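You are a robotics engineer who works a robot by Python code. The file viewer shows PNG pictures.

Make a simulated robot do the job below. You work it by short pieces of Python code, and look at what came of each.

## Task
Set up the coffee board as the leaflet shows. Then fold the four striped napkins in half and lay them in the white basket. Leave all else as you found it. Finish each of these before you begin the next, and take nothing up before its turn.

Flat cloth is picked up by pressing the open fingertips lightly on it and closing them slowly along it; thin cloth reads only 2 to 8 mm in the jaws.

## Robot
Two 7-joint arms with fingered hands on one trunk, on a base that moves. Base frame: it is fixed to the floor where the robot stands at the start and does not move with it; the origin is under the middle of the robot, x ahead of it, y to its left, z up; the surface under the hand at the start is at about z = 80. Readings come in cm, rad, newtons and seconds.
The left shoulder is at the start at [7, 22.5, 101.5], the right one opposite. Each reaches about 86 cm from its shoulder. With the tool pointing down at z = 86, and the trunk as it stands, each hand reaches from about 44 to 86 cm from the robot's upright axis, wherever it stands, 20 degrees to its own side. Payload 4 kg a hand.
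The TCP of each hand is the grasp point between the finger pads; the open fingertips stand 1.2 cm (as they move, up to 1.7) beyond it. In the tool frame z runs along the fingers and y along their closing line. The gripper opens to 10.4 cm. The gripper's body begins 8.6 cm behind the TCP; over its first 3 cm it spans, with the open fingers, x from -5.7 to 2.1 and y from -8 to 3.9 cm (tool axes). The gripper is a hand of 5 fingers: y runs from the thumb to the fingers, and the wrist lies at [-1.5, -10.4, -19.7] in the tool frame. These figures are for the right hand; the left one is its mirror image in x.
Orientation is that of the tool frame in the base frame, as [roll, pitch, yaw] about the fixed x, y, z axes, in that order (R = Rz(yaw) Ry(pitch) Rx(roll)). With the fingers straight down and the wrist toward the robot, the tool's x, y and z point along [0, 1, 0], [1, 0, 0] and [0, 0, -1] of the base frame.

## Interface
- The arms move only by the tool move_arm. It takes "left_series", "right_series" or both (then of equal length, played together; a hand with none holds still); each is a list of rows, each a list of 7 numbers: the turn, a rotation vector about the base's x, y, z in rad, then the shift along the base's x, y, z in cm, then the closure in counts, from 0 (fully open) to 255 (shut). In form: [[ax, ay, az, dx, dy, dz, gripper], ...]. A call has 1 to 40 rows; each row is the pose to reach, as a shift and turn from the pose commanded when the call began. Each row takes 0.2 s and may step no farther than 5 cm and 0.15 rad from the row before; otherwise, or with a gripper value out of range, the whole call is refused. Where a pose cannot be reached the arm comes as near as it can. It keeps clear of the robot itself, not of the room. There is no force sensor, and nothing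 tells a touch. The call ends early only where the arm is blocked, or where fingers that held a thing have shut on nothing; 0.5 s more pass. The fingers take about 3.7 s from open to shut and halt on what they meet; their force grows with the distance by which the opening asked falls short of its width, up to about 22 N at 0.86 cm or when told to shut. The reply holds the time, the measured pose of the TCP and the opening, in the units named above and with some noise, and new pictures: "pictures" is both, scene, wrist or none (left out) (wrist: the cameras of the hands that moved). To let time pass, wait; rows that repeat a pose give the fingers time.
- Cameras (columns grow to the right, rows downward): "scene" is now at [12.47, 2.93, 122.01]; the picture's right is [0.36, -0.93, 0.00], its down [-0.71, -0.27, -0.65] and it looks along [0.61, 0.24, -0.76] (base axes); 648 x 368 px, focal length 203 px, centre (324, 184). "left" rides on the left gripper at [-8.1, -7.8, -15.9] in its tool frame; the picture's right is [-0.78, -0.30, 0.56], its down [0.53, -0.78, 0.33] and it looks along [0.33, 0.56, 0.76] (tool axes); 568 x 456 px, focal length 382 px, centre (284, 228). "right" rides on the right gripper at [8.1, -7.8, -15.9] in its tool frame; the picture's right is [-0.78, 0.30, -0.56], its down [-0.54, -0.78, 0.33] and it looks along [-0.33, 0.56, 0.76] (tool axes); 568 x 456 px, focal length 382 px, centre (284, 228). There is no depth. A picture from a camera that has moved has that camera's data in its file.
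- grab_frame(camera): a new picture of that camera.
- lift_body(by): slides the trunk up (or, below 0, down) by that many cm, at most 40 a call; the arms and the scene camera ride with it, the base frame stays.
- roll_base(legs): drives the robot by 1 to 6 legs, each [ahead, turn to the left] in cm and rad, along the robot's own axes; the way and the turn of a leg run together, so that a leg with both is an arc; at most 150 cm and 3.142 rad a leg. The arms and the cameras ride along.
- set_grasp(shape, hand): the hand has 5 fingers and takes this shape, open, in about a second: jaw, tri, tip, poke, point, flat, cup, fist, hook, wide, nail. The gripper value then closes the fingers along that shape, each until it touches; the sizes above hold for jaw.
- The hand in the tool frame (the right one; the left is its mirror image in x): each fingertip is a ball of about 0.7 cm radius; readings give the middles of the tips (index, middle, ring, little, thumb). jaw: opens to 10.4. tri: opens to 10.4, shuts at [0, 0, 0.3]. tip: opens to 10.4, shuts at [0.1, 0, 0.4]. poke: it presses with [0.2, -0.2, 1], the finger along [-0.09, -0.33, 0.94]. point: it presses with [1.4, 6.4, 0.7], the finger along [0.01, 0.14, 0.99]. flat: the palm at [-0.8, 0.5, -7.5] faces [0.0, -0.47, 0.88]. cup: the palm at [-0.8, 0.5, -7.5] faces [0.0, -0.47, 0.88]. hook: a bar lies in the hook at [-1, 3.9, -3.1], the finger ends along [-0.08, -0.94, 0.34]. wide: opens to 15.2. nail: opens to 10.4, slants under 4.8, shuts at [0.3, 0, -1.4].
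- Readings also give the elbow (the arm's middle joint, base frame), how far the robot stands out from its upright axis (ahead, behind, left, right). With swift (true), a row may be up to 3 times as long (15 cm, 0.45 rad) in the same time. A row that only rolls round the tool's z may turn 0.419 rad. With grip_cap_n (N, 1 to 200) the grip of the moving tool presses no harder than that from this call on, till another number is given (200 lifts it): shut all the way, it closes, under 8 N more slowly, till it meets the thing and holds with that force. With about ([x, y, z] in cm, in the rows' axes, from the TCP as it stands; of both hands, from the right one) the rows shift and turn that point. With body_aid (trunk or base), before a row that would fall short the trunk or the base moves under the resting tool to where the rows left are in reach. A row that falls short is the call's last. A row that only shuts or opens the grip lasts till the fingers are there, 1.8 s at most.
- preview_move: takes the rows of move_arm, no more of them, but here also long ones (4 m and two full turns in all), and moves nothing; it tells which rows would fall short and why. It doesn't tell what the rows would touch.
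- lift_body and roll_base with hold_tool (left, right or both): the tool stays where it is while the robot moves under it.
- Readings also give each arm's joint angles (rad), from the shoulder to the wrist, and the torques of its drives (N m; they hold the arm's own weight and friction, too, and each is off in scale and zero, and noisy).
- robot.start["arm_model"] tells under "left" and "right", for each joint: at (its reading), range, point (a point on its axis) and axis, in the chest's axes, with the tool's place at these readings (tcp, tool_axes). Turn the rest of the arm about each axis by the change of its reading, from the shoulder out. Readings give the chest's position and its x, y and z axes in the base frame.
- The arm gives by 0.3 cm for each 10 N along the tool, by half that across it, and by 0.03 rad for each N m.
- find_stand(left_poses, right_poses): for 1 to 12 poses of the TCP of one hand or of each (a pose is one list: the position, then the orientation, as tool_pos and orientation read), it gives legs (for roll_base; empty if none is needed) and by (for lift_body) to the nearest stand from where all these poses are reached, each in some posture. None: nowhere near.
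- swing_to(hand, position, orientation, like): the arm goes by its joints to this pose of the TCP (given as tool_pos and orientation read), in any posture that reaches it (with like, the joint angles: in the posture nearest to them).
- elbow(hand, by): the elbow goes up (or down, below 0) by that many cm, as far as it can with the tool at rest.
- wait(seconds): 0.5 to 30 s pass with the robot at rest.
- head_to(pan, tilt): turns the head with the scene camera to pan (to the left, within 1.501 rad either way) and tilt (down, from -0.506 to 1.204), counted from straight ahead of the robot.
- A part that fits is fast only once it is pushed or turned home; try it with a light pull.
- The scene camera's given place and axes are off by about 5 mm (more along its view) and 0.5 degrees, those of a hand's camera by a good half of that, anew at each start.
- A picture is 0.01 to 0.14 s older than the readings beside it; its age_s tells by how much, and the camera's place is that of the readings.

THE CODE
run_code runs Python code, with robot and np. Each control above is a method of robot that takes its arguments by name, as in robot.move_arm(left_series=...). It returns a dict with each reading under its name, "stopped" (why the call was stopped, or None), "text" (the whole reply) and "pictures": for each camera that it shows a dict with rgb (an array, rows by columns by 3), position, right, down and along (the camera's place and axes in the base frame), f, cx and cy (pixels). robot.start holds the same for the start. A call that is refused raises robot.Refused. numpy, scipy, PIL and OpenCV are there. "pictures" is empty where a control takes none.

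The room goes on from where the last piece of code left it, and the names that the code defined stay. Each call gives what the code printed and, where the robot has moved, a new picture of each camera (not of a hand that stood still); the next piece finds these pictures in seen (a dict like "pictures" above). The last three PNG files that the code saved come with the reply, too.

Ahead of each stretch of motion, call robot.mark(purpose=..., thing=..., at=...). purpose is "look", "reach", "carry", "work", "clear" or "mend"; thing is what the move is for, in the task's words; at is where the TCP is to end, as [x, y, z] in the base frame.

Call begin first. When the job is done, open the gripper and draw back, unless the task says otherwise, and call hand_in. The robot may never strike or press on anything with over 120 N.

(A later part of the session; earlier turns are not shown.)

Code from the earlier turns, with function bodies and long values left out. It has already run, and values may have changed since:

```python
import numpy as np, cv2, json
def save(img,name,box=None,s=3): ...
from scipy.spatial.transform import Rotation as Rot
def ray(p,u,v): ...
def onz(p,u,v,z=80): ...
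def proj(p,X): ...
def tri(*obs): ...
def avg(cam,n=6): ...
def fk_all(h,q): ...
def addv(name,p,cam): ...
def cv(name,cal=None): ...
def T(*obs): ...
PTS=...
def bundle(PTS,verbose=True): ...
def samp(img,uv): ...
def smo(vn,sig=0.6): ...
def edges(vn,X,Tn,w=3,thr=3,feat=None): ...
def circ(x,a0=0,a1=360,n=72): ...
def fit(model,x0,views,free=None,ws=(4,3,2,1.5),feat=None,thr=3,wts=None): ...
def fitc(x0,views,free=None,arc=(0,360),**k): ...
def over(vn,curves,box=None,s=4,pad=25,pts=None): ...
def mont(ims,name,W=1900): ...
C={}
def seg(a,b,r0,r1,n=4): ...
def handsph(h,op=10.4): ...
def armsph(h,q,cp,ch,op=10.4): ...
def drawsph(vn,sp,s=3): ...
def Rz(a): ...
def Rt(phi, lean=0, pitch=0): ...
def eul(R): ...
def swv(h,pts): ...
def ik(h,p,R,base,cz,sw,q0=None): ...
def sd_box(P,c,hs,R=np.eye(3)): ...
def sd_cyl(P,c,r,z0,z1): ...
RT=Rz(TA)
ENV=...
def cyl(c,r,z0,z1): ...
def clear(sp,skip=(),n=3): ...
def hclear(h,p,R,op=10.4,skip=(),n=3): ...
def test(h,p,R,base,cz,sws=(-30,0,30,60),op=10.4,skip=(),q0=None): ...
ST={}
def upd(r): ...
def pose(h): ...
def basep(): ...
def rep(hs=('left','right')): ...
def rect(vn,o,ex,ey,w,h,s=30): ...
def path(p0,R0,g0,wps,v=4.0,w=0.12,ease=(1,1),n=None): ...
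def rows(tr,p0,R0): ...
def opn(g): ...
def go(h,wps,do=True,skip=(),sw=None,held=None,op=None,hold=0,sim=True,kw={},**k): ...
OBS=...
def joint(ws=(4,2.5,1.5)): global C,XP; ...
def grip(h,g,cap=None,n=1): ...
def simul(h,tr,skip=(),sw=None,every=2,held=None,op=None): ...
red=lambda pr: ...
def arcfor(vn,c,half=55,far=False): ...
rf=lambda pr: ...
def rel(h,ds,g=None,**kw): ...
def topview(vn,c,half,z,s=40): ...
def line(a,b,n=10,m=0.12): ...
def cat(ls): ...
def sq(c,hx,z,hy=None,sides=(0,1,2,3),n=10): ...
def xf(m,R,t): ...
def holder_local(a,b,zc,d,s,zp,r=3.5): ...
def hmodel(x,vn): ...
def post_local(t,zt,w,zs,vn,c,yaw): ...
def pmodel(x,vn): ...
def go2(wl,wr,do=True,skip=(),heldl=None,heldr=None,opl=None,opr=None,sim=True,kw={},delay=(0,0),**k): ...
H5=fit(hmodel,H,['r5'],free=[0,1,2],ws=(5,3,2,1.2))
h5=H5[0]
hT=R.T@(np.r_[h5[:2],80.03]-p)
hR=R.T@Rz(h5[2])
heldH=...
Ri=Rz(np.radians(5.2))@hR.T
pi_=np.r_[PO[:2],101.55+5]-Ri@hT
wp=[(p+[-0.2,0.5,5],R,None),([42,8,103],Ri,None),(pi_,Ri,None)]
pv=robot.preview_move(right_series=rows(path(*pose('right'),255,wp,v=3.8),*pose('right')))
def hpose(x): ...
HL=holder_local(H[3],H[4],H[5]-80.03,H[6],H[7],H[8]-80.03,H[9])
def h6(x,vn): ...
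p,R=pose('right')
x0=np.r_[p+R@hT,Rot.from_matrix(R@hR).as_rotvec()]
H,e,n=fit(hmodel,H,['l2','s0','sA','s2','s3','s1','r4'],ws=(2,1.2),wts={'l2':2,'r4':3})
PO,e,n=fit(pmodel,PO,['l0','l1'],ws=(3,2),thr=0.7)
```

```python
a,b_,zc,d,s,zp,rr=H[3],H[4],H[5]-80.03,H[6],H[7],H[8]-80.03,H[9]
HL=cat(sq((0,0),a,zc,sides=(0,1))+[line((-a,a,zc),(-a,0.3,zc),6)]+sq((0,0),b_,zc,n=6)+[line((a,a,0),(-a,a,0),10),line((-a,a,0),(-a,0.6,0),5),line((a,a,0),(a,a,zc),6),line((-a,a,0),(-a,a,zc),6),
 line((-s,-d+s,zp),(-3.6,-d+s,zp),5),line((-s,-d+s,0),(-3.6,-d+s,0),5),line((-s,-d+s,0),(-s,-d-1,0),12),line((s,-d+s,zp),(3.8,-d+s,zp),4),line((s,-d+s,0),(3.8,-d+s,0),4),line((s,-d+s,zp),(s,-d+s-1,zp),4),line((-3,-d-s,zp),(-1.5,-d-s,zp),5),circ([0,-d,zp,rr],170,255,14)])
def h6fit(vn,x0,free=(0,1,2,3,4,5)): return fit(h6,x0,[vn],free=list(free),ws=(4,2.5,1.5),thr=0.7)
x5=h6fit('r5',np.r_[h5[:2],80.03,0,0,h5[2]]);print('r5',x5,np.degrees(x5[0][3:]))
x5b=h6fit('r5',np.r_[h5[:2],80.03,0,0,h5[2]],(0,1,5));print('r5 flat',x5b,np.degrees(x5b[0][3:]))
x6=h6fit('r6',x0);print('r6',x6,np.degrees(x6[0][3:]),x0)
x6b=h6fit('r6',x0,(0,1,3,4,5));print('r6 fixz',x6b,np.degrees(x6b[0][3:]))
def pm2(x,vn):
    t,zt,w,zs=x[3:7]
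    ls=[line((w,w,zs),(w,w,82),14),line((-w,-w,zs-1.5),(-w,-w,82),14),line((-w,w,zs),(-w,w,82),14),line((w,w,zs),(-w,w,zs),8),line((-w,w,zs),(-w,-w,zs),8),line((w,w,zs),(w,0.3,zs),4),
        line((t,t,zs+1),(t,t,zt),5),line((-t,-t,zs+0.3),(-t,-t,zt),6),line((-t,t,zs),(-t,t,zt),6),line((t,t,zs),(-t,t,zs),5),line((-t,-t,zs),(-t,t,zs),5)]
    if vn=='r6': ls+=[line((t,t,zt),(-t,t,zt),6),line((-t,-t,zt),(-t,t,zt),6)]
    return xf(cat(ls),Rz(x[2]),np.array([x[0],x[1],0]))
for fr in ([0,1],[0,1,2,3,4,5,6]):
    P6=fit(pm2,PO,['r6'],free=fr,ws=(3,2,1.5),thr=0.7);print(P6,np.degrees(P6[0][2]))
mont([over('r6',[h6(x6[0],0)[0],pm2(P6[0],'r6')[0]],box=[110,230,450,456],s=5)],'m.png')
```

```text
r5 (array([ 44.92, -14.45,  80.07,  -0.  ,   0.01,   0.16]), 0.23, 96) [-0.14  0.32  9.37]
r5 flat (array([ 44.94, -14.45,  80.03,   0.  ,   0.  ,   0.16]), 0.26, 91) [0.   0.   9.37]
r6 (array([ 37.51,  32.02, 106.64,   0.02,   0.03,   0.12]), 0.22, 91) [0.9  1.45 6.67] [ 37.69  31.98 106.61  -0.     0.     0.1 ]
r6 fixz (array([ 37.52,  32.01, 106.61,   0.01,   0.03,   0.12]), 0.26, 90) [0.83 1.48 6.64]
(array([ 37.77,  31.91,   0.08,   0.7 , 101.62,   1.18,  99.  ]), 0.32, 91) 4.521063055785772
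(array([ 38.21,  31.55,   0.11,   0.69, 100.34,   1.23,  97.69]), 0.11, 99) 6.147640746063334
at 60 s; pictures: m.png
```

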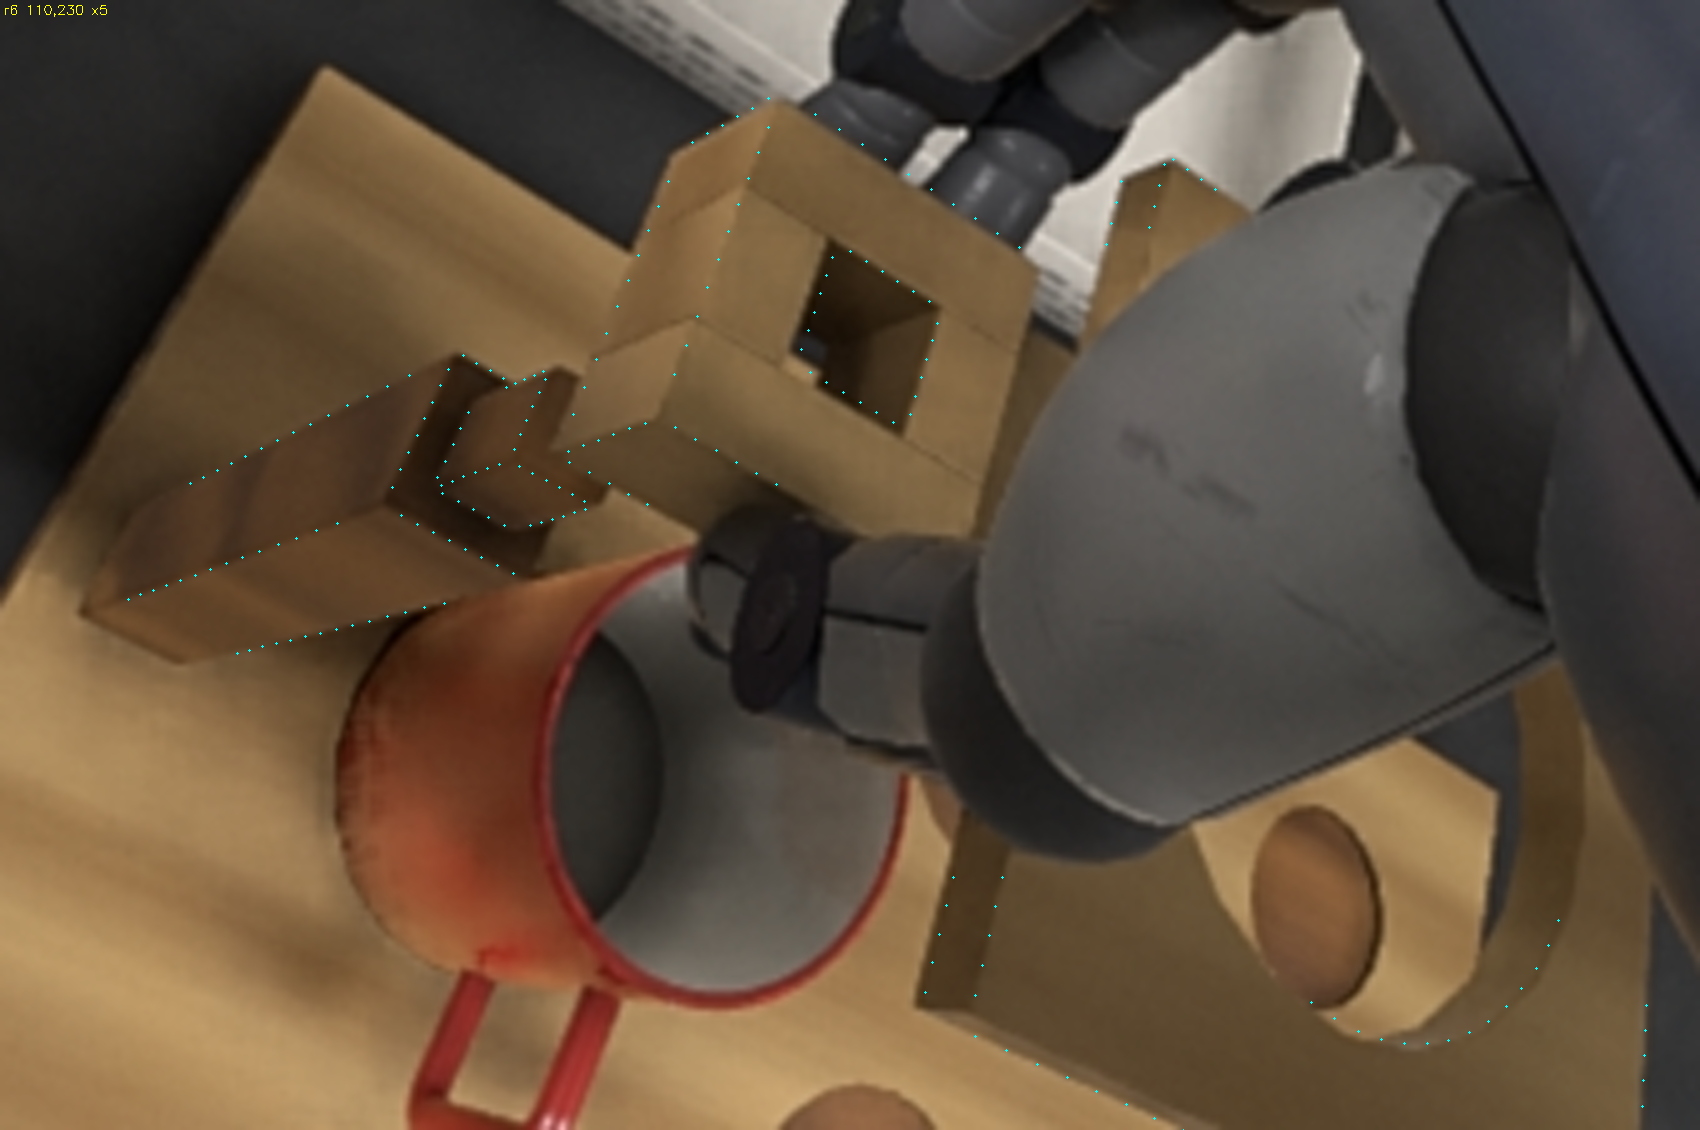

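```python
def hl(a,b_,zc,d,s,zp,rr,full=False):
    L=sq((0,0),a,zc,sides=(0,1))+[line((-a,a,zc),(-a,0.3,zc),6)]+sq((0,0),b_,zc,n=8)+[line((a,a,0),(-a,a,0),10),line((-a,a,0),(-a,0.6,0),5),line((a,a,0),(a,a,zc),6),line((-a,a,0),(-a,a,zc),6),
 line((-s,-d+s,zp),(-3.6,-d+s,zp),5),line((-s,-d+s,0),(-3.6,-d+s,0),5),line((-s,-d+s,0),(-s,-d-1,0),12),line((s,-d+s,zp),(3.8,-d+s,zp),4),line((s,-d+s,0),(3.8,-d+s,0),4),line((s,-d+s,zp),(s,-d+s-1,zp),4),line((-3,-d-s,zp),(-1.5,-d-s,zp),5),circ([0,-d,zp,rr],170,255,14)]
    return cat(L)
def hA(x,vn):
    m=hl(*x[0:7])
    if vn=='r4': return xf(m,Rz(x[10]),x[7:10])
    if vn=='r5': return xf(m,Rz(x[13]),np.r_[x[11:13],x[9]])
    return xf(m,*hpose(x[14:20]))
xa=np.r_[1.85,0.7,2.15,9.0,5.05,0.95,3.55,44.9,-14.42,79.9,0.168,44.94,-14.45,0.164,x6[0]-[0,0,0.13,0,0,0]]
xa,e,n=fit(hA,xa,['r4','r5','r6'],ws=(4,2.5,1.5,1.2),thr=0.7);print(xa,e,n,np.degrees(xa[17:]),np.degrees(xa[[10,13]]))
def pj(x,vn): return pm2(x,vn) if vn[0]=='r' else pmodel(x,vn)
PJ,e,n=fit(pj,[37.72,31.96,0.09,0.66,101.6,1.18,99.0],['l0','l1','r6'],ws=(3,2,1.5),thr=0.7,wts={'l0':0.5});print(PJ,np.degrees(PJ[2]),e,n)
print(fit(pj,PJ,['r6'],free=[0,1],ws=(2,1.5),thr=0.7),fit(pj,PJ,['l0'],free=[0,1],ws=(2,1.5),thr=0.7),fit(pj,PJ,['l1'],free=[0,1],ws=(2,1.5),thr=0.7))
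mont([over('r6',[hA(xa,'r6')[0],pm2(PJ,'r6')[0]],box=[110,230,450,456],s=5)],'m.png')
```

```text
[  1.77   0.72   2.14   8.86   4.91   0.94   3.52  44.69 -14.26  80.34   0.17  44.72 -14.24   0.17  37.32  32.21 106.83   0.01   0.01   0.12] 0.14 388 [0.51 0.54 6.66] [9.73 9.6 ]
[ 37.71  31.97   0.1    0.67 101.65   1.17  99.12] 5.663948447931489 0.24 195
(array([ 37.71,  31.96,   0.1 ,   0.67, 101.65,   1.17,  99.12]), 0.22, 98) (array([ 37.7 ,  31.98,   0.1 ,   0.67, 101.65,   1.17,  99.12]), 0.46, 37) (array([ 37.69,  31.95,   0.1 ,   0.67, 101.65,   1.17,  99.12]), 0.27, 62)
at 60 s; pictures: m.png
```

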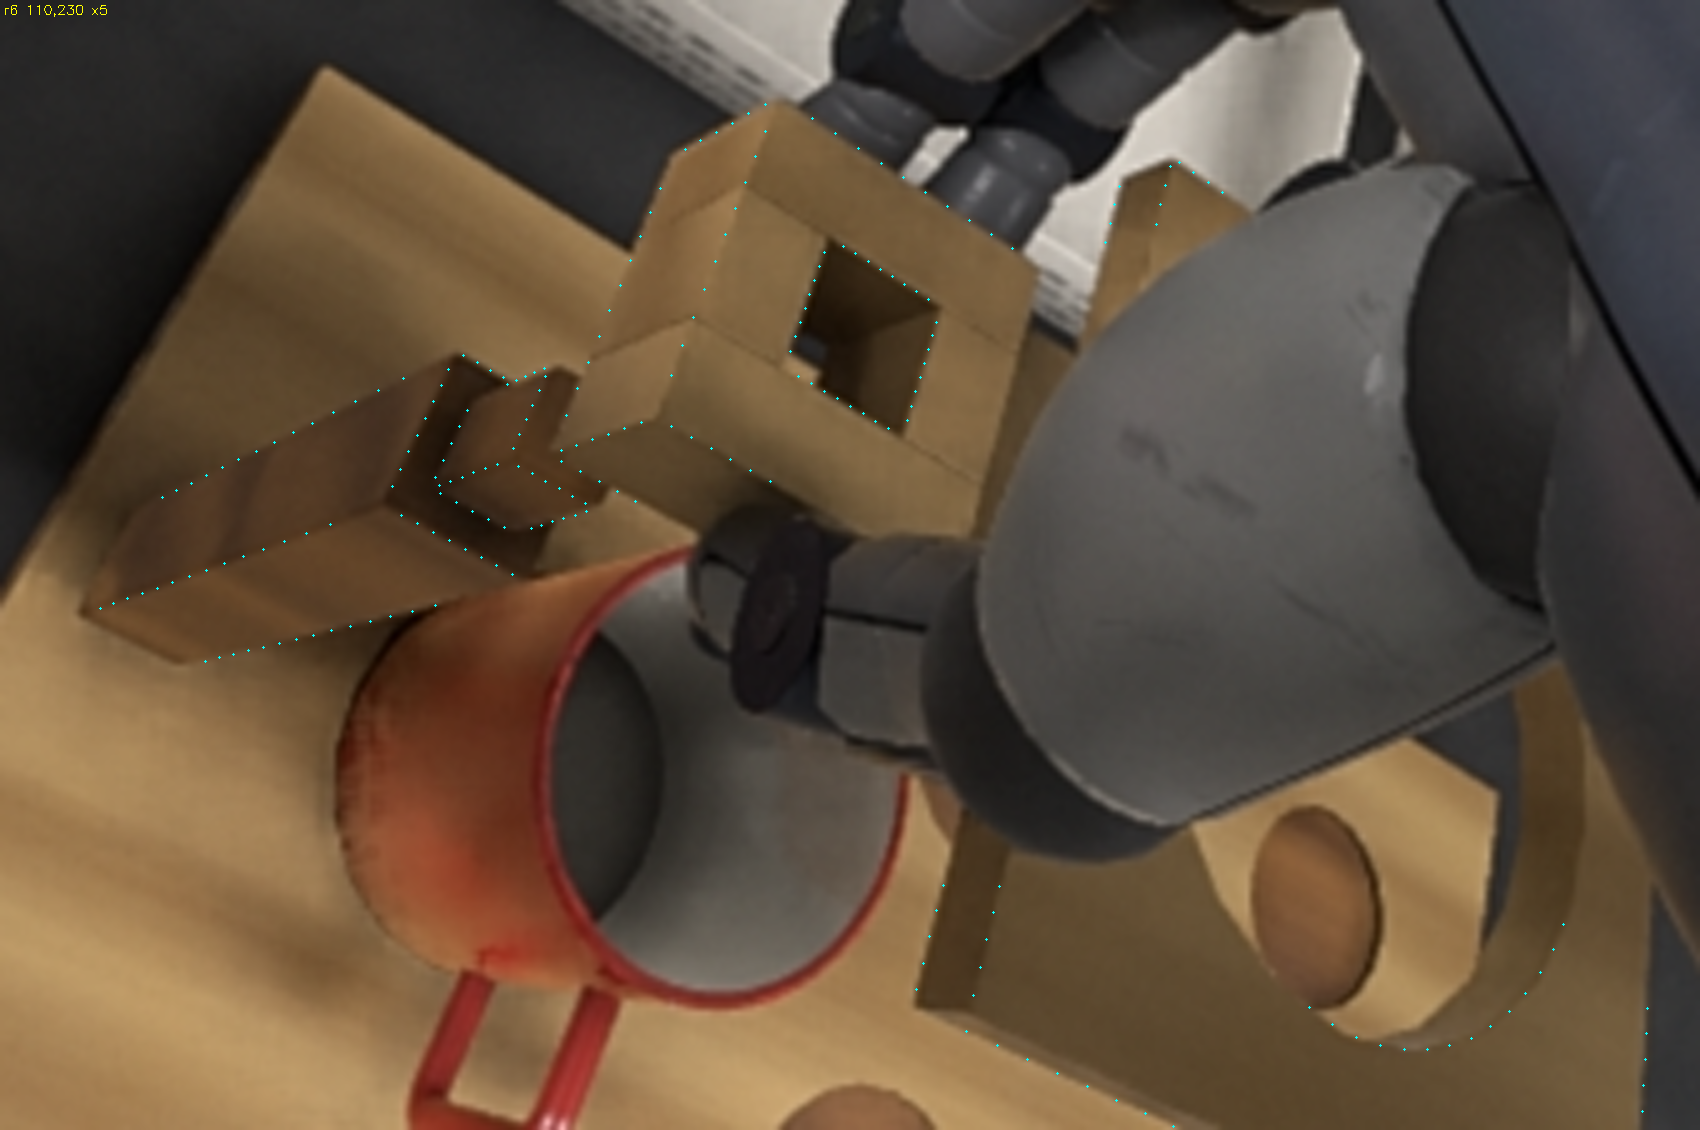

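```python
xb=np.r_[1.8,0.735,2.18,9.02,5.0,0.96,3.58,44.86,-14.4,80.03,0.169,44.87,-14.38,0.167,37.46,32.06,106.53,xa[17:]]
xb,e,n=fit(hA,xb,['r4','r5','r6'],free=[i for i in range(20) if i!=3],ws=(2,1.5,1.2),thr=0.7);print(xb,e,n,np.degrees(xb[17:]),np.degrees(xb[[10,13]]))
p,R=pose('right');Rh6,th6=hpose(xb[14:20])
hT=R.T@(th6-p);hR=R.T@Rh6;print(hT,np.degrees(Rot.from_matrix(hR.T@Rt(0).T).as_rotvec()))
```

```text
[  1.79   0.73   2.19   9.02   4.99   0.95   3.58  44.79 -14.33  80.04   0.17  44.86 -14.34   0.17  37.45  32.11 106.55   0.01   0.01   0.12] 0.16 380 [0.52 0.42 6.71] [9.92 9.58]
[ 0.47 -0.14  1.62] [-0.77 -0.48 -0.62]
at 60 s; pictures: none, as the robot has not moved
```

```python
Ri=Rz(np.radians(5.3))@hR.T
hT2=hT+[-0.03,0.03,0]
pi_=np.r_[PJ[:2],101.65+0.6]-Ri@hT2
go('right',[(pi_+[0,0,1.5],Ri,None),(pi_,Ri,None)],v=1.5,sim=False)
addv('r7',avg('right',8),'right')
p,R=pose('right');x0=np.r_[p+R@hT,Rot.from_matrix(R@hR).as_rotvec()]
HL=hl(*xb[:7]);x7=h6fit('r7',x0,(0,1,3,4,5));print(x7,np.degrees(x7[0][3:]),x0)
def pm3(x,vn):
    if vn!='r7': return pm2(x,vn)
    t,zt,w,zs=x[3:7]
    ls=[line((w,w,zs-2),(w,w,82),14),line((-w,-w,zs-1.5),(-w,-w,90),10),line((-w,w,zs),(-w,w,82),14),line((w-0.8,w,zs),(-w,w,zs),8),line((-w,w,zs),(-w,-w,zs),8)]
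    return xf(cat(ls),Rz(x[2]),np.array([x[0],x[1],0]))
print(fit(pm3,PJ,['r7'],free=[0,1],ws=(3,2,1.5),thr=0.7))
P7=fit(pm3,PJ,['r6','r7'],ws=(3,2,1.5),thr=0.7);print(P7,np.degrees(P7[0][2]))
mont([over('r7',[h6(x7[0],0)[0],pm3(P7[0],'r7')[0]],box=[110,230,450,456],s=5)],'m.png')
```

```text
off [ 0.09  0.1  -0.06] [0.19 0.12 0.03]
t 61.7 stopped None base [ 4.56 25.82 -0.19] cz 135.33
right [ 37.93  31.66 103.81] phi 4.7 z [ 0.01 -0.01 -1.  ] w 2.6 q [ 1.16 -0.04 -1.74  2.08 -2.63  1.82 -1.38] elb [37.3, 0.1, 122.0] sw -16
   tq [9.84, -2.14, 8.42, 2.51, -0.53, 0.12, 0.11] [(1.3, 'post', 30), (12.0, 'pot', 11), (21.2, 'board', 11)]
(array([ 37.76,  32.12, 102.19,   0.01,   0.  ,   0.09]), 0.16, 134) [0.5  0.03 5.32] [ 37.76  32.1  102.19   0.     0.     0.09]
(array([ 37.66,  32.05,   0.1 ,   0.67, 101.65,   1.17,  99.12]), 0.17, 53)
(array([ 38.2 ,  31.56,   0.11,   0.69, 100.37,   1.23,  97.73]), 0.13, 151) 6.233000914861724
at 62 s; pictures: scene, right, m.png
```

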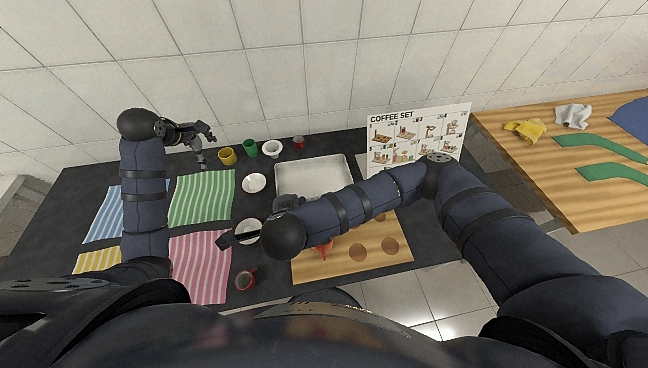

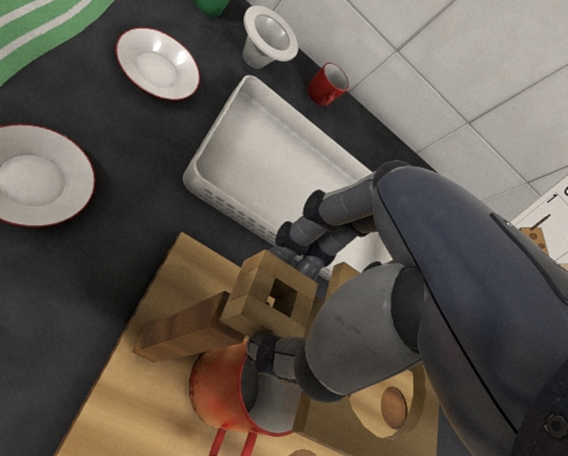

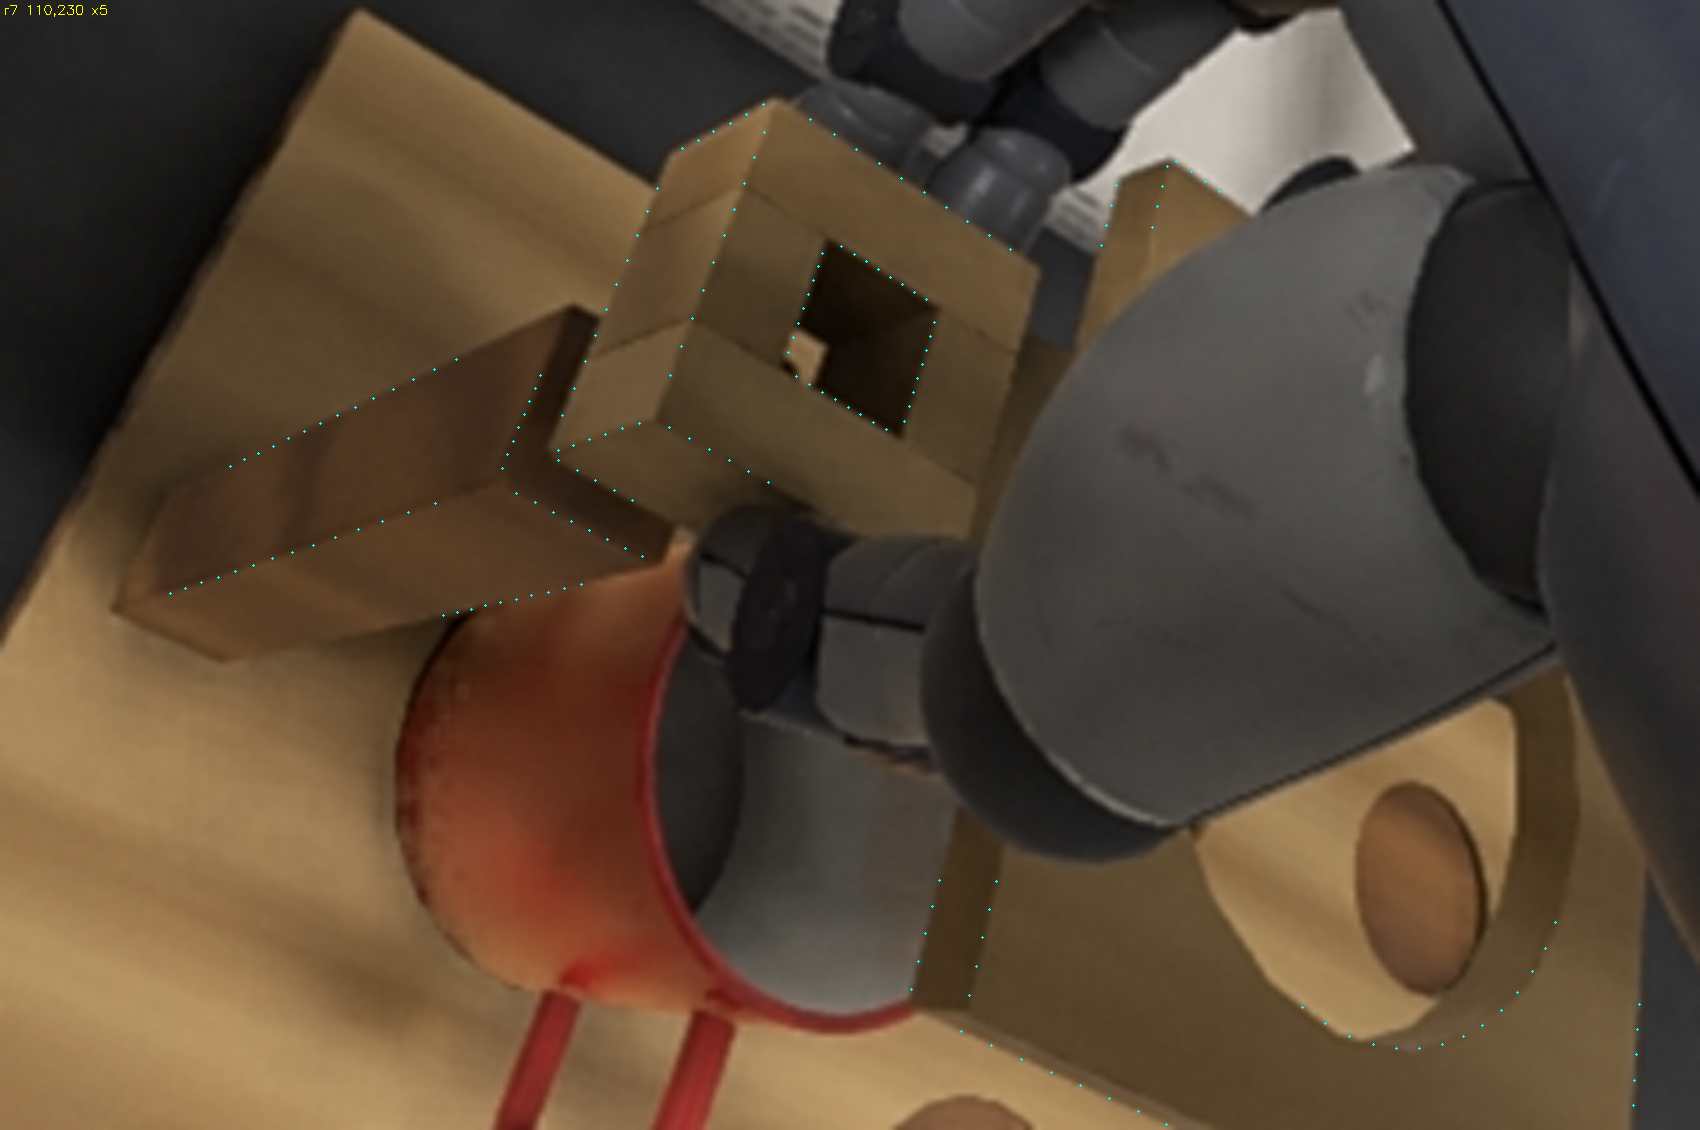

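```python
def pm4(x,vn):
    t,zt,w,zs=x[3:7];m=pm3(x,vn) if vn[0]=='r' else pmodel(x,vn)
    cam=Rz(-x[2])@(cv(vn)['position']-np.r_[x[:2],0]);ls=[line((-w,w,81.72),(-w,-w,81.72),14)]
    if cam[1]>w: ls+=[line((-w,w,81.72),(w,w,81.72),14)]
    elif cam[1]<-w-3: ls+=[line((-w,-w,81.72),(w,-w,81.72),14)]
    return cat([m,xf(cat(ls),Rz(x[2]),np.array([x[0],x[1],0]))])
for vs in (['r6'],['r7'],['l0'],['l1'],['s0','s1','sB','s3'],['r6','r7','l0','l1','s0','s1','sB','s3']):
    fr=[0,1,2,5,6] if vs==['r7'] else None
    o=fit(pm4,PJ,vs,free=fr,ws=(3,2,1.5),thr=0.7);print(vs,o,round(np.degrees(o[0][2]),1))
print(fitc(C['sau1'],['r7'],free=[0,1]),fitc(C['sau2'],['r7'],free=[0,1]),C['sau1'],C['sau2'])
mont([over('r7',[pm4(o[0],'r7')[0]],s=7,pad=8),over('l0',[pm4(o[0],'l0')[0]],s=4,pad=8)],'m.png')
```

```text
['r6'] (array([ 37.78,  31.91,   0.11,   0.66, 101.45,   1.17,  98.92]), 0.14, 127) 6.1
['r7'] (array([ 37.74,  31.98,   0.11,   0.67, 101.65,   1.17,  98.88]), 0.14, 83) 6.2
Traceback (most recent call last):
  File "code39", line 10, in <module>
    o=fit(pm4,PJ,vs,free=fr,ws=(3,2,1.5),thr=0.7);print(vs,o,round(np.degrees(o[0][2]),1))
  File "code8", line 30, in fit
    o=least_squares(res,x[free],loss='cauchy',f_scale=0.4);x[free]=o.x
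  File "code8", line 29, in res
    return np.concatenate([(((proj(cvs[vn],model(y,vn)[0])-E[vn][0])*E[vn][1]).sum(1))[E[vn][2]]*(wts or {}).get(vn,1) for vn in views]+[(f-np.array(x0,float)[free])*0.02])
                              ~~~~~~~~~~~~~~~~~~~~~~~~~~~~^~~~~~~~~
ValueError: operands could not be broadcast together with shapes (100,2) (86,2)
at 62 s; pictures: none, as the robot has not moved
```

```python
p7=pose('right')[0]
rel('right',[(-0.04,-0.12,-0.2),(-0.04,-0.12,-0.6),(-0.04,-0.12,-0.9),(-0.04,-0.12,-1.15)])
print(pose('right')[0]-p7)
addv('r8',avg('right',4),'right')
mont([over('r8',[pm2(np.r_[37.74,31.98,0.105,0.67,101.45,1.17,98.9],'r6')[0]],box=[150,230,370,380],s=6)],'m.png')
```

```text
t 62.8 stopped None base [ 4.61 25.8  -0.19] cz 135.34
right [ 37.88  31.51 102.69] phi 4.7 z [ 0.01 -0.01 -1.  ] w 2.6 q [ 1.12 -0.03 -1.75  2.07 -2.68  1.81 -1.4 ] elb [36.8, -0.2, 120.8] sw -17
   tq [8.51, -1.67, 7.16, 2.77, -0.17, -0.06, 0.08] [(0.3, 'post', 30), (10.8, 'pot', 17), (20.1, 'board', 11)]
[-0.05 -0.15 -1.12]
at 63 s; pictures: scene, right, m.png
```

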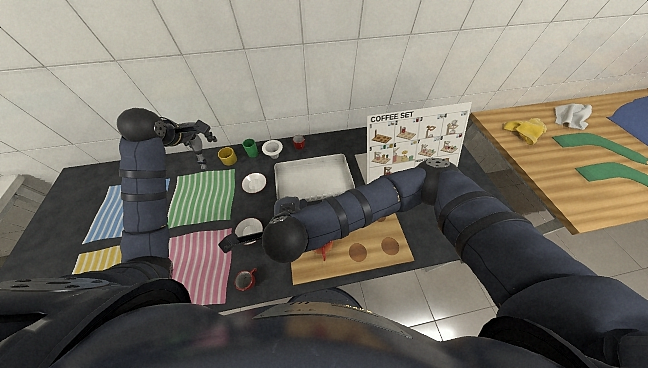

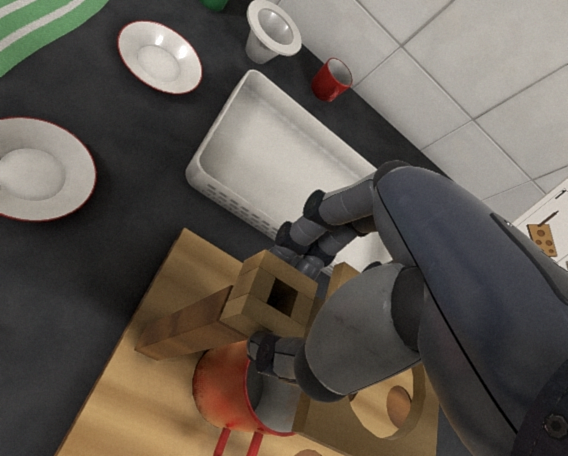

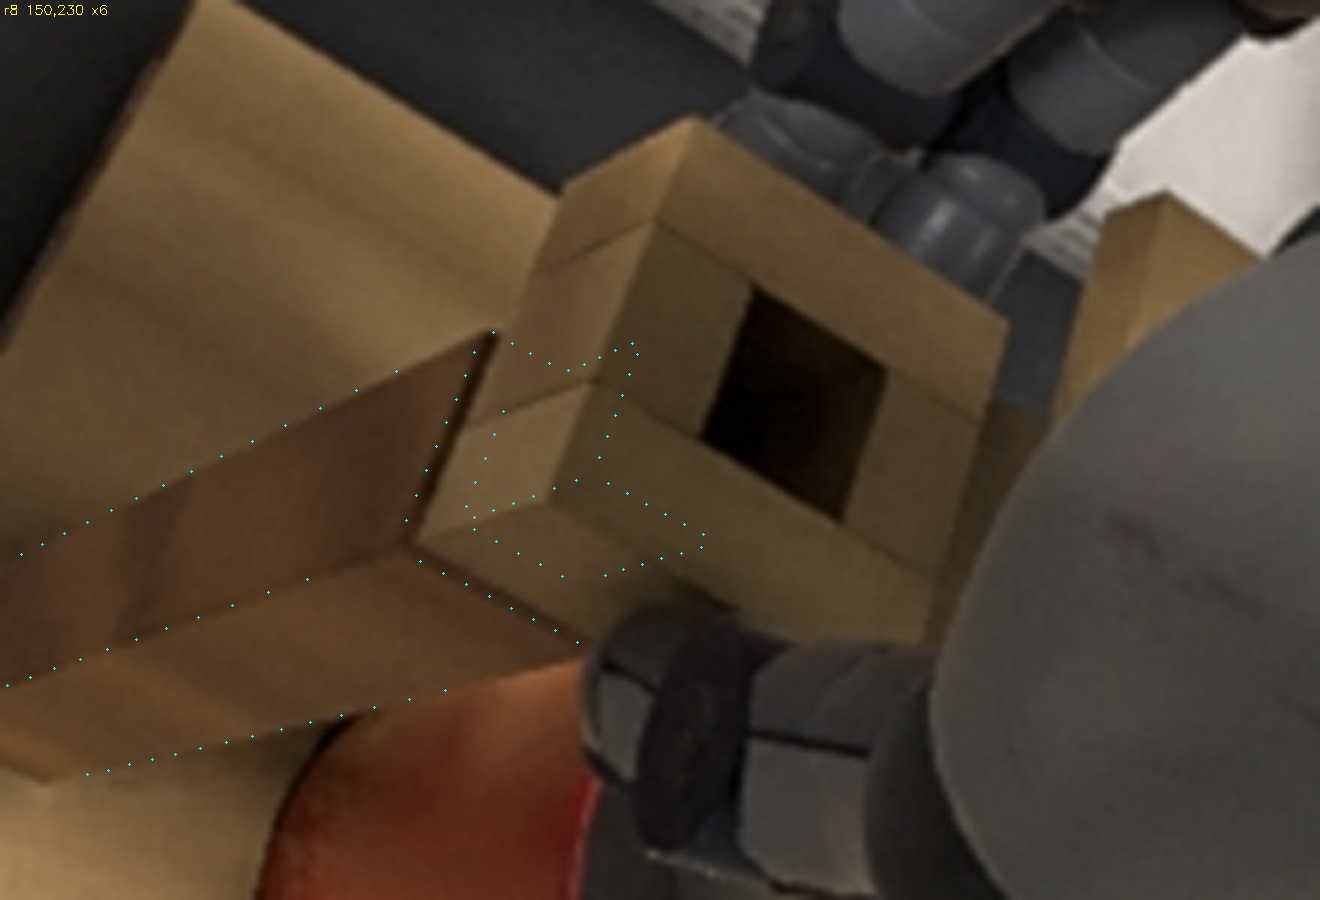

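```python
p8=pose('right')[0]
rel('right',[(0,0,-0.3),(0,0,-0.7),(0,0,-1.1),(0,0,-1.4)])
d=pose('right')[0]-p8;print(d)
if d[2]<-1.25:
    rel('right',[(0,0,-0.35),(0,0,-0.7),(0,0,-1.0)]);print(pose('right')[0]-p8)
addv('r9',avg('right',4),'right')
p,R=pose('right');x0=np.r_[p+R@hT,Rot.from_matrix(R@hR).as_rotvec()];x9=h6fit('r9',x0);print(x9,np.degrees(x9[0][3:]),x0)
mont([over('r9',[pm2(np.r_[37.74,31.98,0.105,0.67,101.45,1.17,98.9],'r6')[0]],box=[150,230,370,380],s=6)],'m.png')
```

```text
t 64.1 stopped None base [ 4.61 25.81 -0.19] cz 135.34
right [ 37.88  31.48 101.29] phi 4.7 z [ 0.01 -0.01 -1.  ] w 2.6 q [ 1.11 -0.03 -1.78  2.05 -2.7   1.78 -1.39] elb [36.5, -0.4, 120.4] sw -17
   tq [8.46, -1.67, 7.0, 3.29, 0.02, -0.03, 0.07] [(-0.0, 'post', 30), (9.4, 'pot', 17), (18.7, 'board', 11)]
[ 0.   -0.03 -1.4 ]
t 65.1 stopped None base [ 4.54 25.77 -0.19] cz 135.37
right [ 37.86  31.54 100.53] phi 4.7 z [ 0.01 -0.01 -1.  ] w 2.65 q [ 1.12 -0.03 -1.81  2.04 -2.71  1.76 -1.36] elb [36.7, -0.3, 120.6] sw -16
   tq [7.36, -2.06, 4.4, 2.05, 0.72, -0.23, 0.12] [(0.1, 'post', 30), (8.8, 'pot', 17), (18.0, 'board', 11)]
[-0.02  0.03 -2.16]
(array([37.68, 32.02, 98.99, -0.  , -0.  ,  0.09]), 0.22, 123) [-0.08 -0.01  5.23] [37.69 31.98 98.91  0.   -0.    0.09]
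at 65 s; pictures: scene, right, m.png
```

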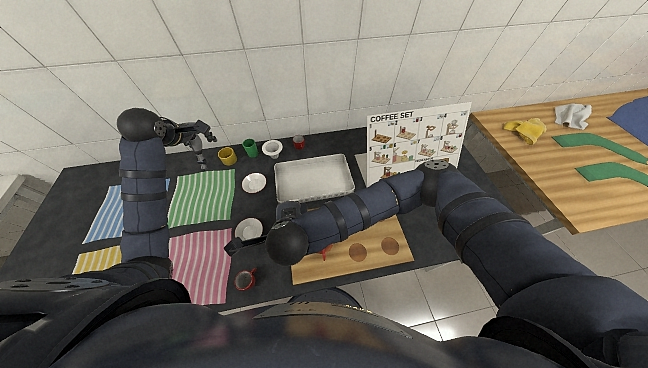

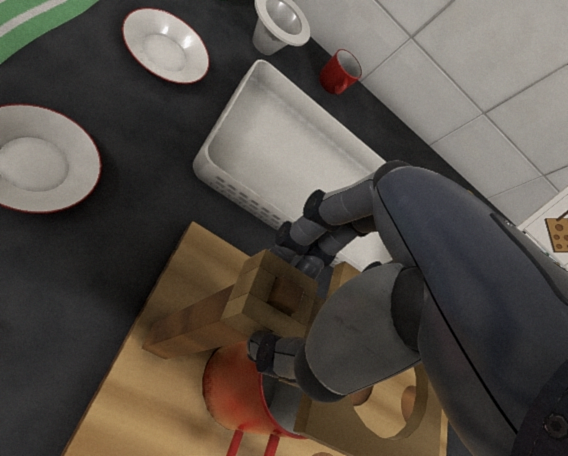

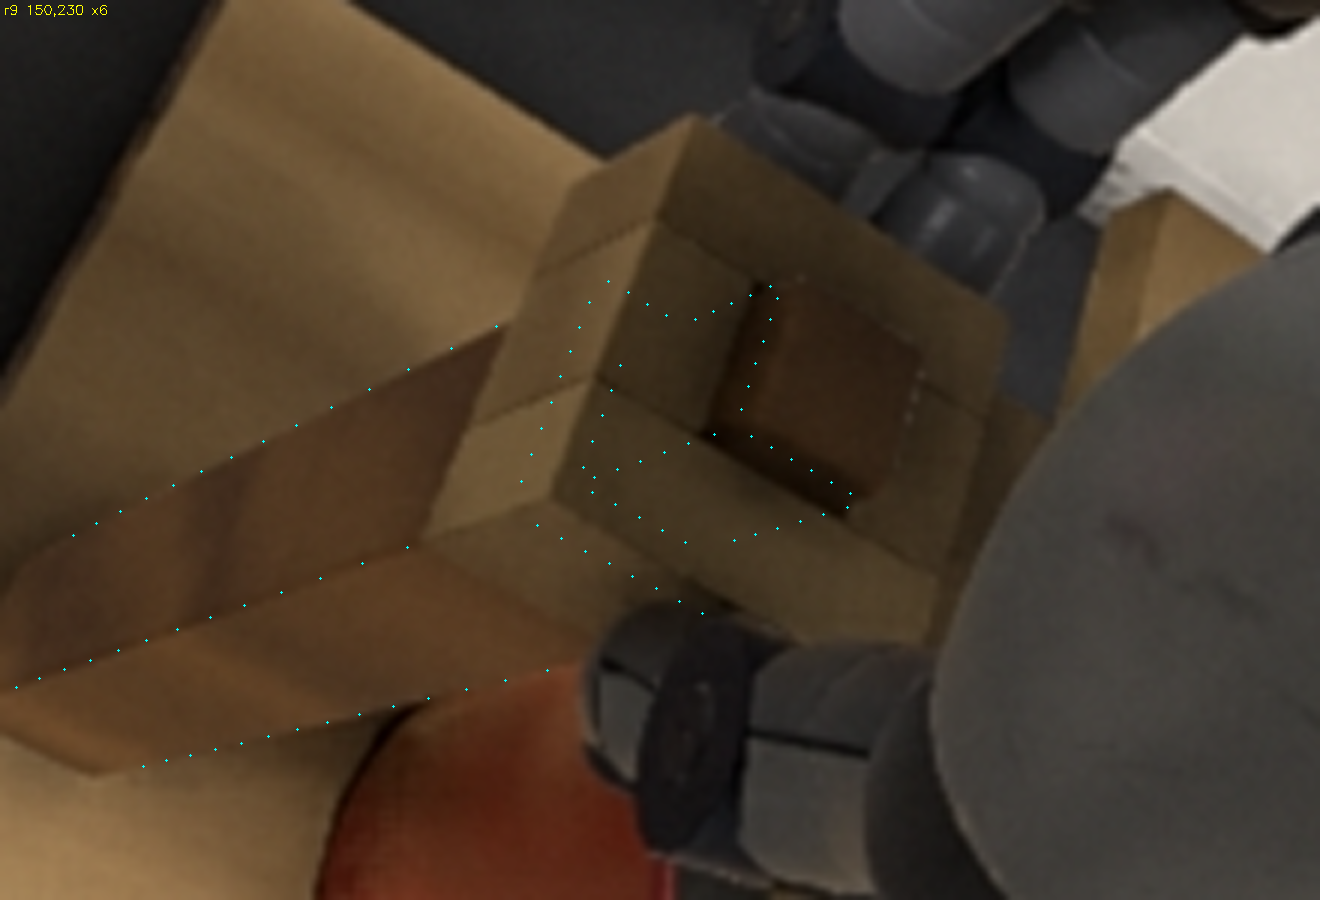

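```python
robot.mark(purpose='clear',thing='wooden holder',at=[40,5,112])
grip('right',90)
addv('r10',avg('right',4),'right')
x10=h6fit('r10',x9[0]);print(x10,np.degrees(x10[0][3:]))
ringc=x10[0][:3]+Rot.from_rotvec(x10[0][3:]).apply([0,-9.02,0.95]);print('ring',ringc)
ENV['holder']=lambda P:np.minimum(sd_box(P,np.r_[ringc[:2],99.4],[5.05,5.05,0.55],RT),sd_box(P,np.array([37.8,31,100.2]),[1.85,2.9,1.3],RT))
vs=['l0','l1','l12','r3','r6','r7','r9']
dr=C['drip'].copy()
far=fit(lambda x,vn:circ(x,*arcfor(vn,x,80,True)),dr,vs,ws=(3,2,1.5));print('far top edge',far)
inn=fitc([dr[0],dr[1],85.8,3.1],['l1','l12','r3','r7','r9'],ws=(4,2,1.5),thr=1.5);print('inner',inn)
near=fit(lambda x,vn:circ(x,*arcfor(vn,x,70)),[inn[0][0],inn[0][1],85.3,4.75],['l0','l12','r9','r7'],free=[2,3],ws=(3,2,1.5));print('near',near)
bot=fit(lambda x,vn:circ(x,*arcfor(vn,x,70)),[inn[0][0],inn[0][1],80.05,2.2],['l0','l1','r9'],free=[3],ws=(5,3,1.5));print('bottom',bot)
mont([over(v,[circ(far[0],n=36)[0],circ(inn[0],n=24)[0],circ(near[0],*arcfor(v,dr,70),n=15)[0],circ(bot[0],*arcfor(v,dr,70),n=10)[0]],s=7,pad=6) for v in ['l0','l12','r9']],'m.png')
```

```text
grip 90 w 6.99 [[0.79, 4.18, 0.52], [-0.96, 4.08, 0.37], [-2.53, -0.7, -5.59], [-3.59, -0.77, -6.29], [0.07, -4.22, 0.41]] [37.79, 31.54, 100.28] t 66.8 None
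(array([37.71, 32.  , 99.01,  0.04,  0.  ,  0.09]), 0.21, 123) [2.02 0.12 5.18]
ring [38.53 22.99 99.64]
far top edge (array([82.99, 41.79, 85.77,  4.65]), 0.18, 424)
inner (array([83.02, 41.8 , 85.75,  3.13]), 0.15, 333)
near (array([83.02, 41.8 , 85.31,  4.62]), 0.19, 281)
bottom (array([83.02, 41.8 , 80.05,  1.98]), 0.22, 182)
at 67 s; pictures: scene, right, m.png
```

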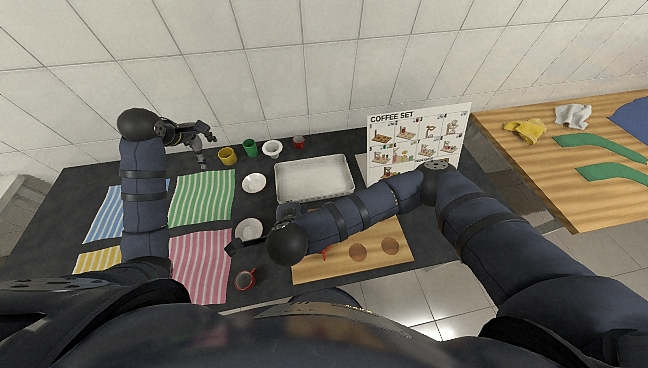

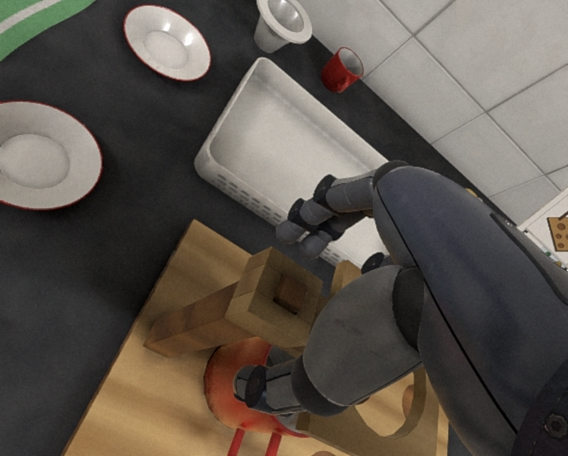

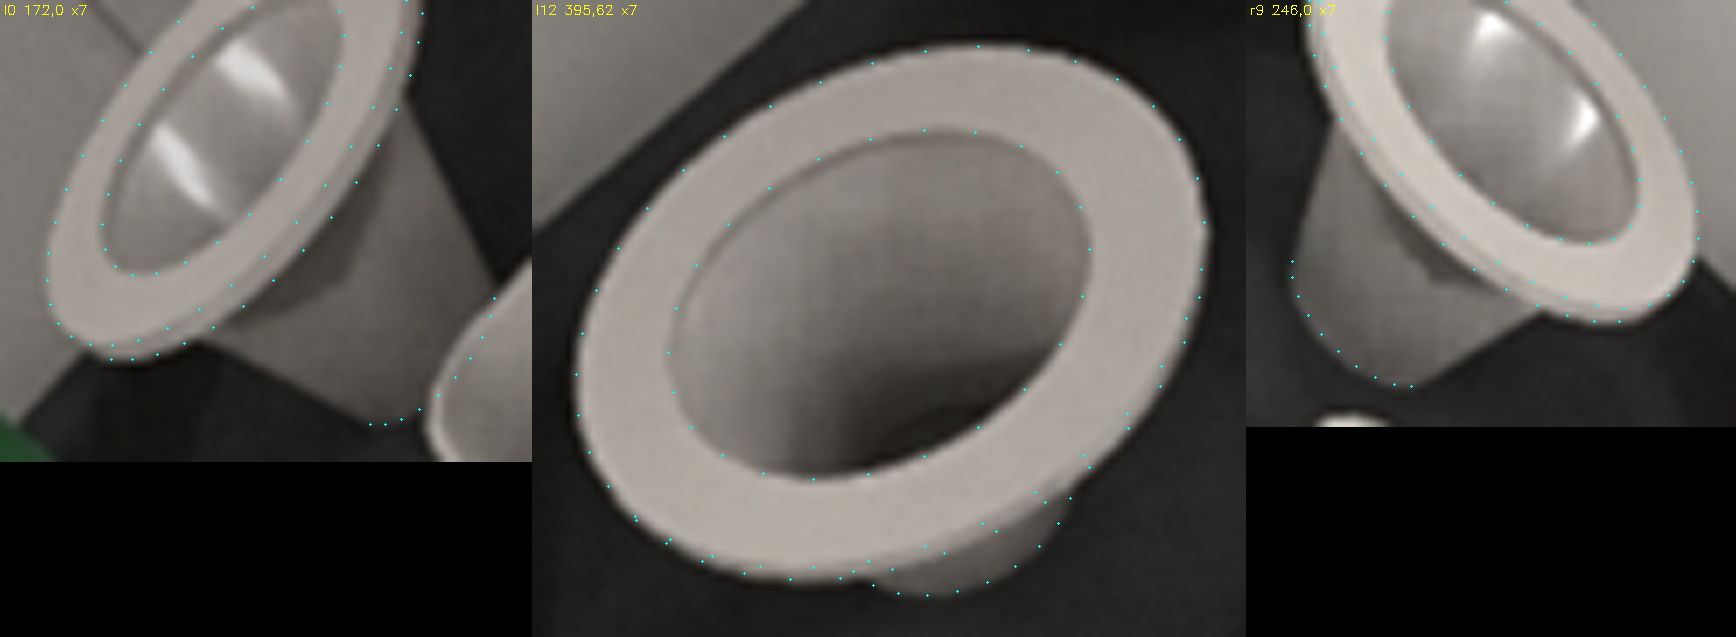

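```python
C['drip']=np.array([83.01,41.8,85.76,4.64])
for k,(r_,z1) in dict(drip=(4.7,85.8),green=(2.8,87.7),yellow=(3.45,85),cup2=(2.95,85.2),sau1=(5.25,81.8),sau2=(5.25,81.8)).items(): ENV[k]=cyl(C[k].copy(),r_,80,z1)
b,cz=basep();qL=ST['left_joint angles']
print('pick');test('left',[83,41.8,85.75],Rt(5.2),b,128.3,sws=(-60,-30),skip=('drip',),q0=qL)
for c in (128.3,135.3):
    print('place',c);test('left',[38.5,23,100.9],Rt(5.2),b,c,sws=(-70,-40,0),skip=('drip',),q0=qL,op=9)
p,R=pose('right')
wr=[(p+[0,0,5],R,90),([36,5,111],Rt(-2),90),([32,-28,112],Rt(-18),90)]
wl=[([82.3,42.2,97.5],Rt(5.2),0)]
go2(wl,wr,do=False,v=4.3)
```

```text
pick
  sw -60 -60 err 0.0 [ 0.87  0.26 -0.42  0.71  0.22 -0.91  0.44] [(1.5, 'basket', 30), (3.0, 'green', 23), (4.7, 'table', 11)]
  sw -30 -30 err 0.0 [ 0.99  0.39 -0.96  0.71  0.57 -0.84  0.67] [(1.5, 'basket', 30), (3.0, 'green', 23), (4.7, 'table', 11)]
place 128.3
  sw -70 -102 err 0.06 [-0.05 -0.24 -0.82  2.39 -0.85 -1.99  0.5 ] [(-0.2, 'holder', 11), (4.8, 'post', 23), (8.5, 'pot', 11)]
  sw -40 -102 err 0.12 [-0.04 -0.24 -0.82  2.39 -0.85 -1.99  0.5 ] [(-0.2, 'holder', 11), (4.8, 'post', 23), (8.4, 'pot', 11)]
  sw 0 -101 err 0.2 [-0.04 -0.23 -0.83  2.39 -0.84 -1.99  0.51] [(-0.2, 'holder', 11), (4.8, 'post', 23), (8.4, 'pot', 11)]
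place 135.3
  sw -70 -81 err 0.04 [ 0.09  0.11 -0.97  2.3  -0.52 -1.99  0.98] [(-0.2, 'holder', 11), (4.8, 'post', 23), (8.5, 'pot', 11)]
  sw -40 -80 err 0.14 [ 0.1   0.12 -0.98  2.3  -0.51 -1.99  0.99] [(-0.2, 'holder', 11), (4.8, 'post', 23), (8.4, 'pot', 11)]
  sw 0 -79 err 0.29 [ 0.11  0.13 -0.99  2.3  -0.49 -1.99  1.02] [(-0.2, 'holder', 11), (4.8, 'post', 23), (8.4, 'pot', 11)]
sim left rows 18 ikerr 0.0 q [ 0.83  0.27 -0.31  0.92  0.18 -1.09  0.4 ] sw -65 [(5.8, 'wall', 20, 17), (10.0, 'green', 17, 17), (10.6, 'drip', 11, 17), (19.1, 'cup1', 61, 2)]
sim right rows 18 ikerr 4.02 q [-0.92  1.07  1.02  2.22 -2.    1.16 -2.78] sw -16 [(1.4, 'holder', 17, 0), (2.2, 'post', 30, 0), (10.3, 'pot', 17, 0), (27.9, 'board', 11, 10)]
['right hand would fall short: row 6, 7, 8, 9, 10, 11, 12, 13, 14, 15, 16, 17, 18 (row 6: joint 4 at its end (1 is at the shoulder); short by 0.5 cm and 0.0 rad; another posture of the arm reaches the last pose; with body_aid the robot looks for a place from which the rows are in reach)']
at 67 s; pictures: scene
```

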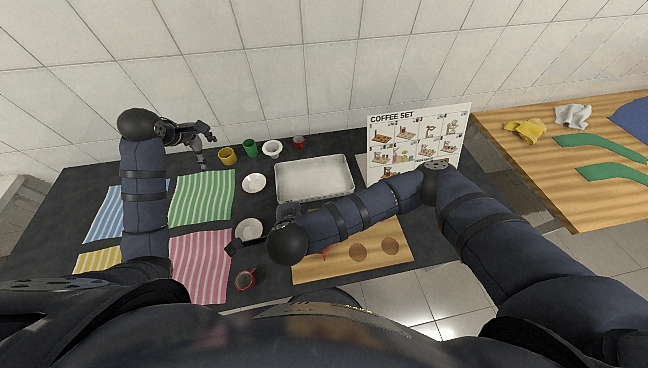

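```python
for c in (135.3,142):
    for ph in (5,-25,-45):
        print('place',c,ph);test('left',[38.5,23,100.9],Rt(ph),b,c,sws=(-70,-45),skip=('drip','holder'),q0=qL,op=9)
wr=[(p+[0,0,5],R,90),([47,6,108],Rt(-2),90),([40,-28,110],Rt(-18),90)]
go2(wl,wr,do=False,v=4.3)
```

```text
place 135.3 5
  sw -70 -81 err 0.04 [ 0.1   0.11 -0.97  2.3  -0.52 -1.99  0.98] [(4.8, 'post', 23), (8.5, 'pot', 11), (12.6, 'cup1', 61)]
  sw -45 -80 err 0.12 [ 0.1   0.12 -0.98  2.3  -0.51 -1.99  0.99] [(4.8, 'post', 23), (8.4, 'pot', 11), (12.5, 'cup1', 61)]
place 135.3 -25
  sw -70 -70 err 0.0 [ 0.13  0.31 -0.91  2.4  -0.13 -1.74  0.68] [(5.3, 'post', 29), (8.5, 'pot', 11), (13.7, 'cup1', 61)]
  sw -45 -45 err 0.0 [ 0.51  0.5  -1.24  2.4   0.08 -1.75  1.11] [(5.3, 'post', 29), (8.5, 'pot', 11), (18.3, 'board', 11)]
place 135.3 -45
  sw -70 -70 err 0.0 [ 0.07  0.33 -0.74  2.41  0.14 -1.59  0.3 ] [(3.6, 'post', 29), (8.5, 'pot', 11), (14.2, 'cup1', 61)]
  sw -45 -45 err 0.0 [ 0.42  0.57 -1.08  2.41  0.26 -1.51  0.71] [(3.6, 'post', 29), (8.5, 'pot', 11), (18.3, 'board', 11)]
place 142 5
  sw -70 -70 err 0.0 [ 0.16  0.27 -1.12  2.16 -0.38 -1.85  1.28] [(4.8, 'post', 23), (8.5, 'pot', 11), (18.3, 'board', 11)]
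  sw -45 -45 err 0.0 [ 0.54  0.38 -1.47  2.16 -0.06 -1.94  1.68] [(4.8, 'post', 23), (8.5, 'pot', 11), (18.3, 'board', 11)]
place 142 -25
  sw -70 -70 err 0.0 [ 0.04  0.38 -0.93  2.25 -0.18 -1.49  0.74] [(5.3, 'post', 29), (8.5, 'pot', 11), (18.3, 'board', 11)]
  sw -45 -45 err 0.0 [ 0.42  0.54 -1.32  2.25 -0.04 -1.53  1.15] [(5.3, 'post', 29), (8.5, 'pot', 11), (18.3, 'board', 11)]
place 142 -45
  sw -70 -70 err 0.0 [-0.04  0.38 -0.75  2.26  0.08 -1.33  0.29] [(3.6, 'post', 29), (8.5, 'pot', 11), (18.3, 'board', 11)]
  sw -45 -45 err 0.0 [ 0.32  0.61 -1.14  2.26  0.14 -1.29  0.71] [(3.6, 'post', 29), (8.5, 'pot', 11), (18.3, 'board', 11)]
sim left rows 18 ikerr 0.0 q [ 0.83  0.27 -0.31  0.92  0.18 -1.09  0.4 ] sw -65 [(5.8, 'wall', 20, 17), (10.0, 'green', 17, 17), (10.6, 'drip', 11, 17), (19.1, 'cup1', 61, 2)]
sim right rows 18 ikerr 0.0 q [-0.41  1.23  0.46  2.05 -2.12  1.15 -2.67] sw -16 [(1.4, 'holder', 17, 0), (2.2, 'post', 30, 0), (10.3, 'pot', 17, 0), (20.9, 'leaflet', 11, 8)]
['every row is in reach']
at 67 s; pictures: scene
```

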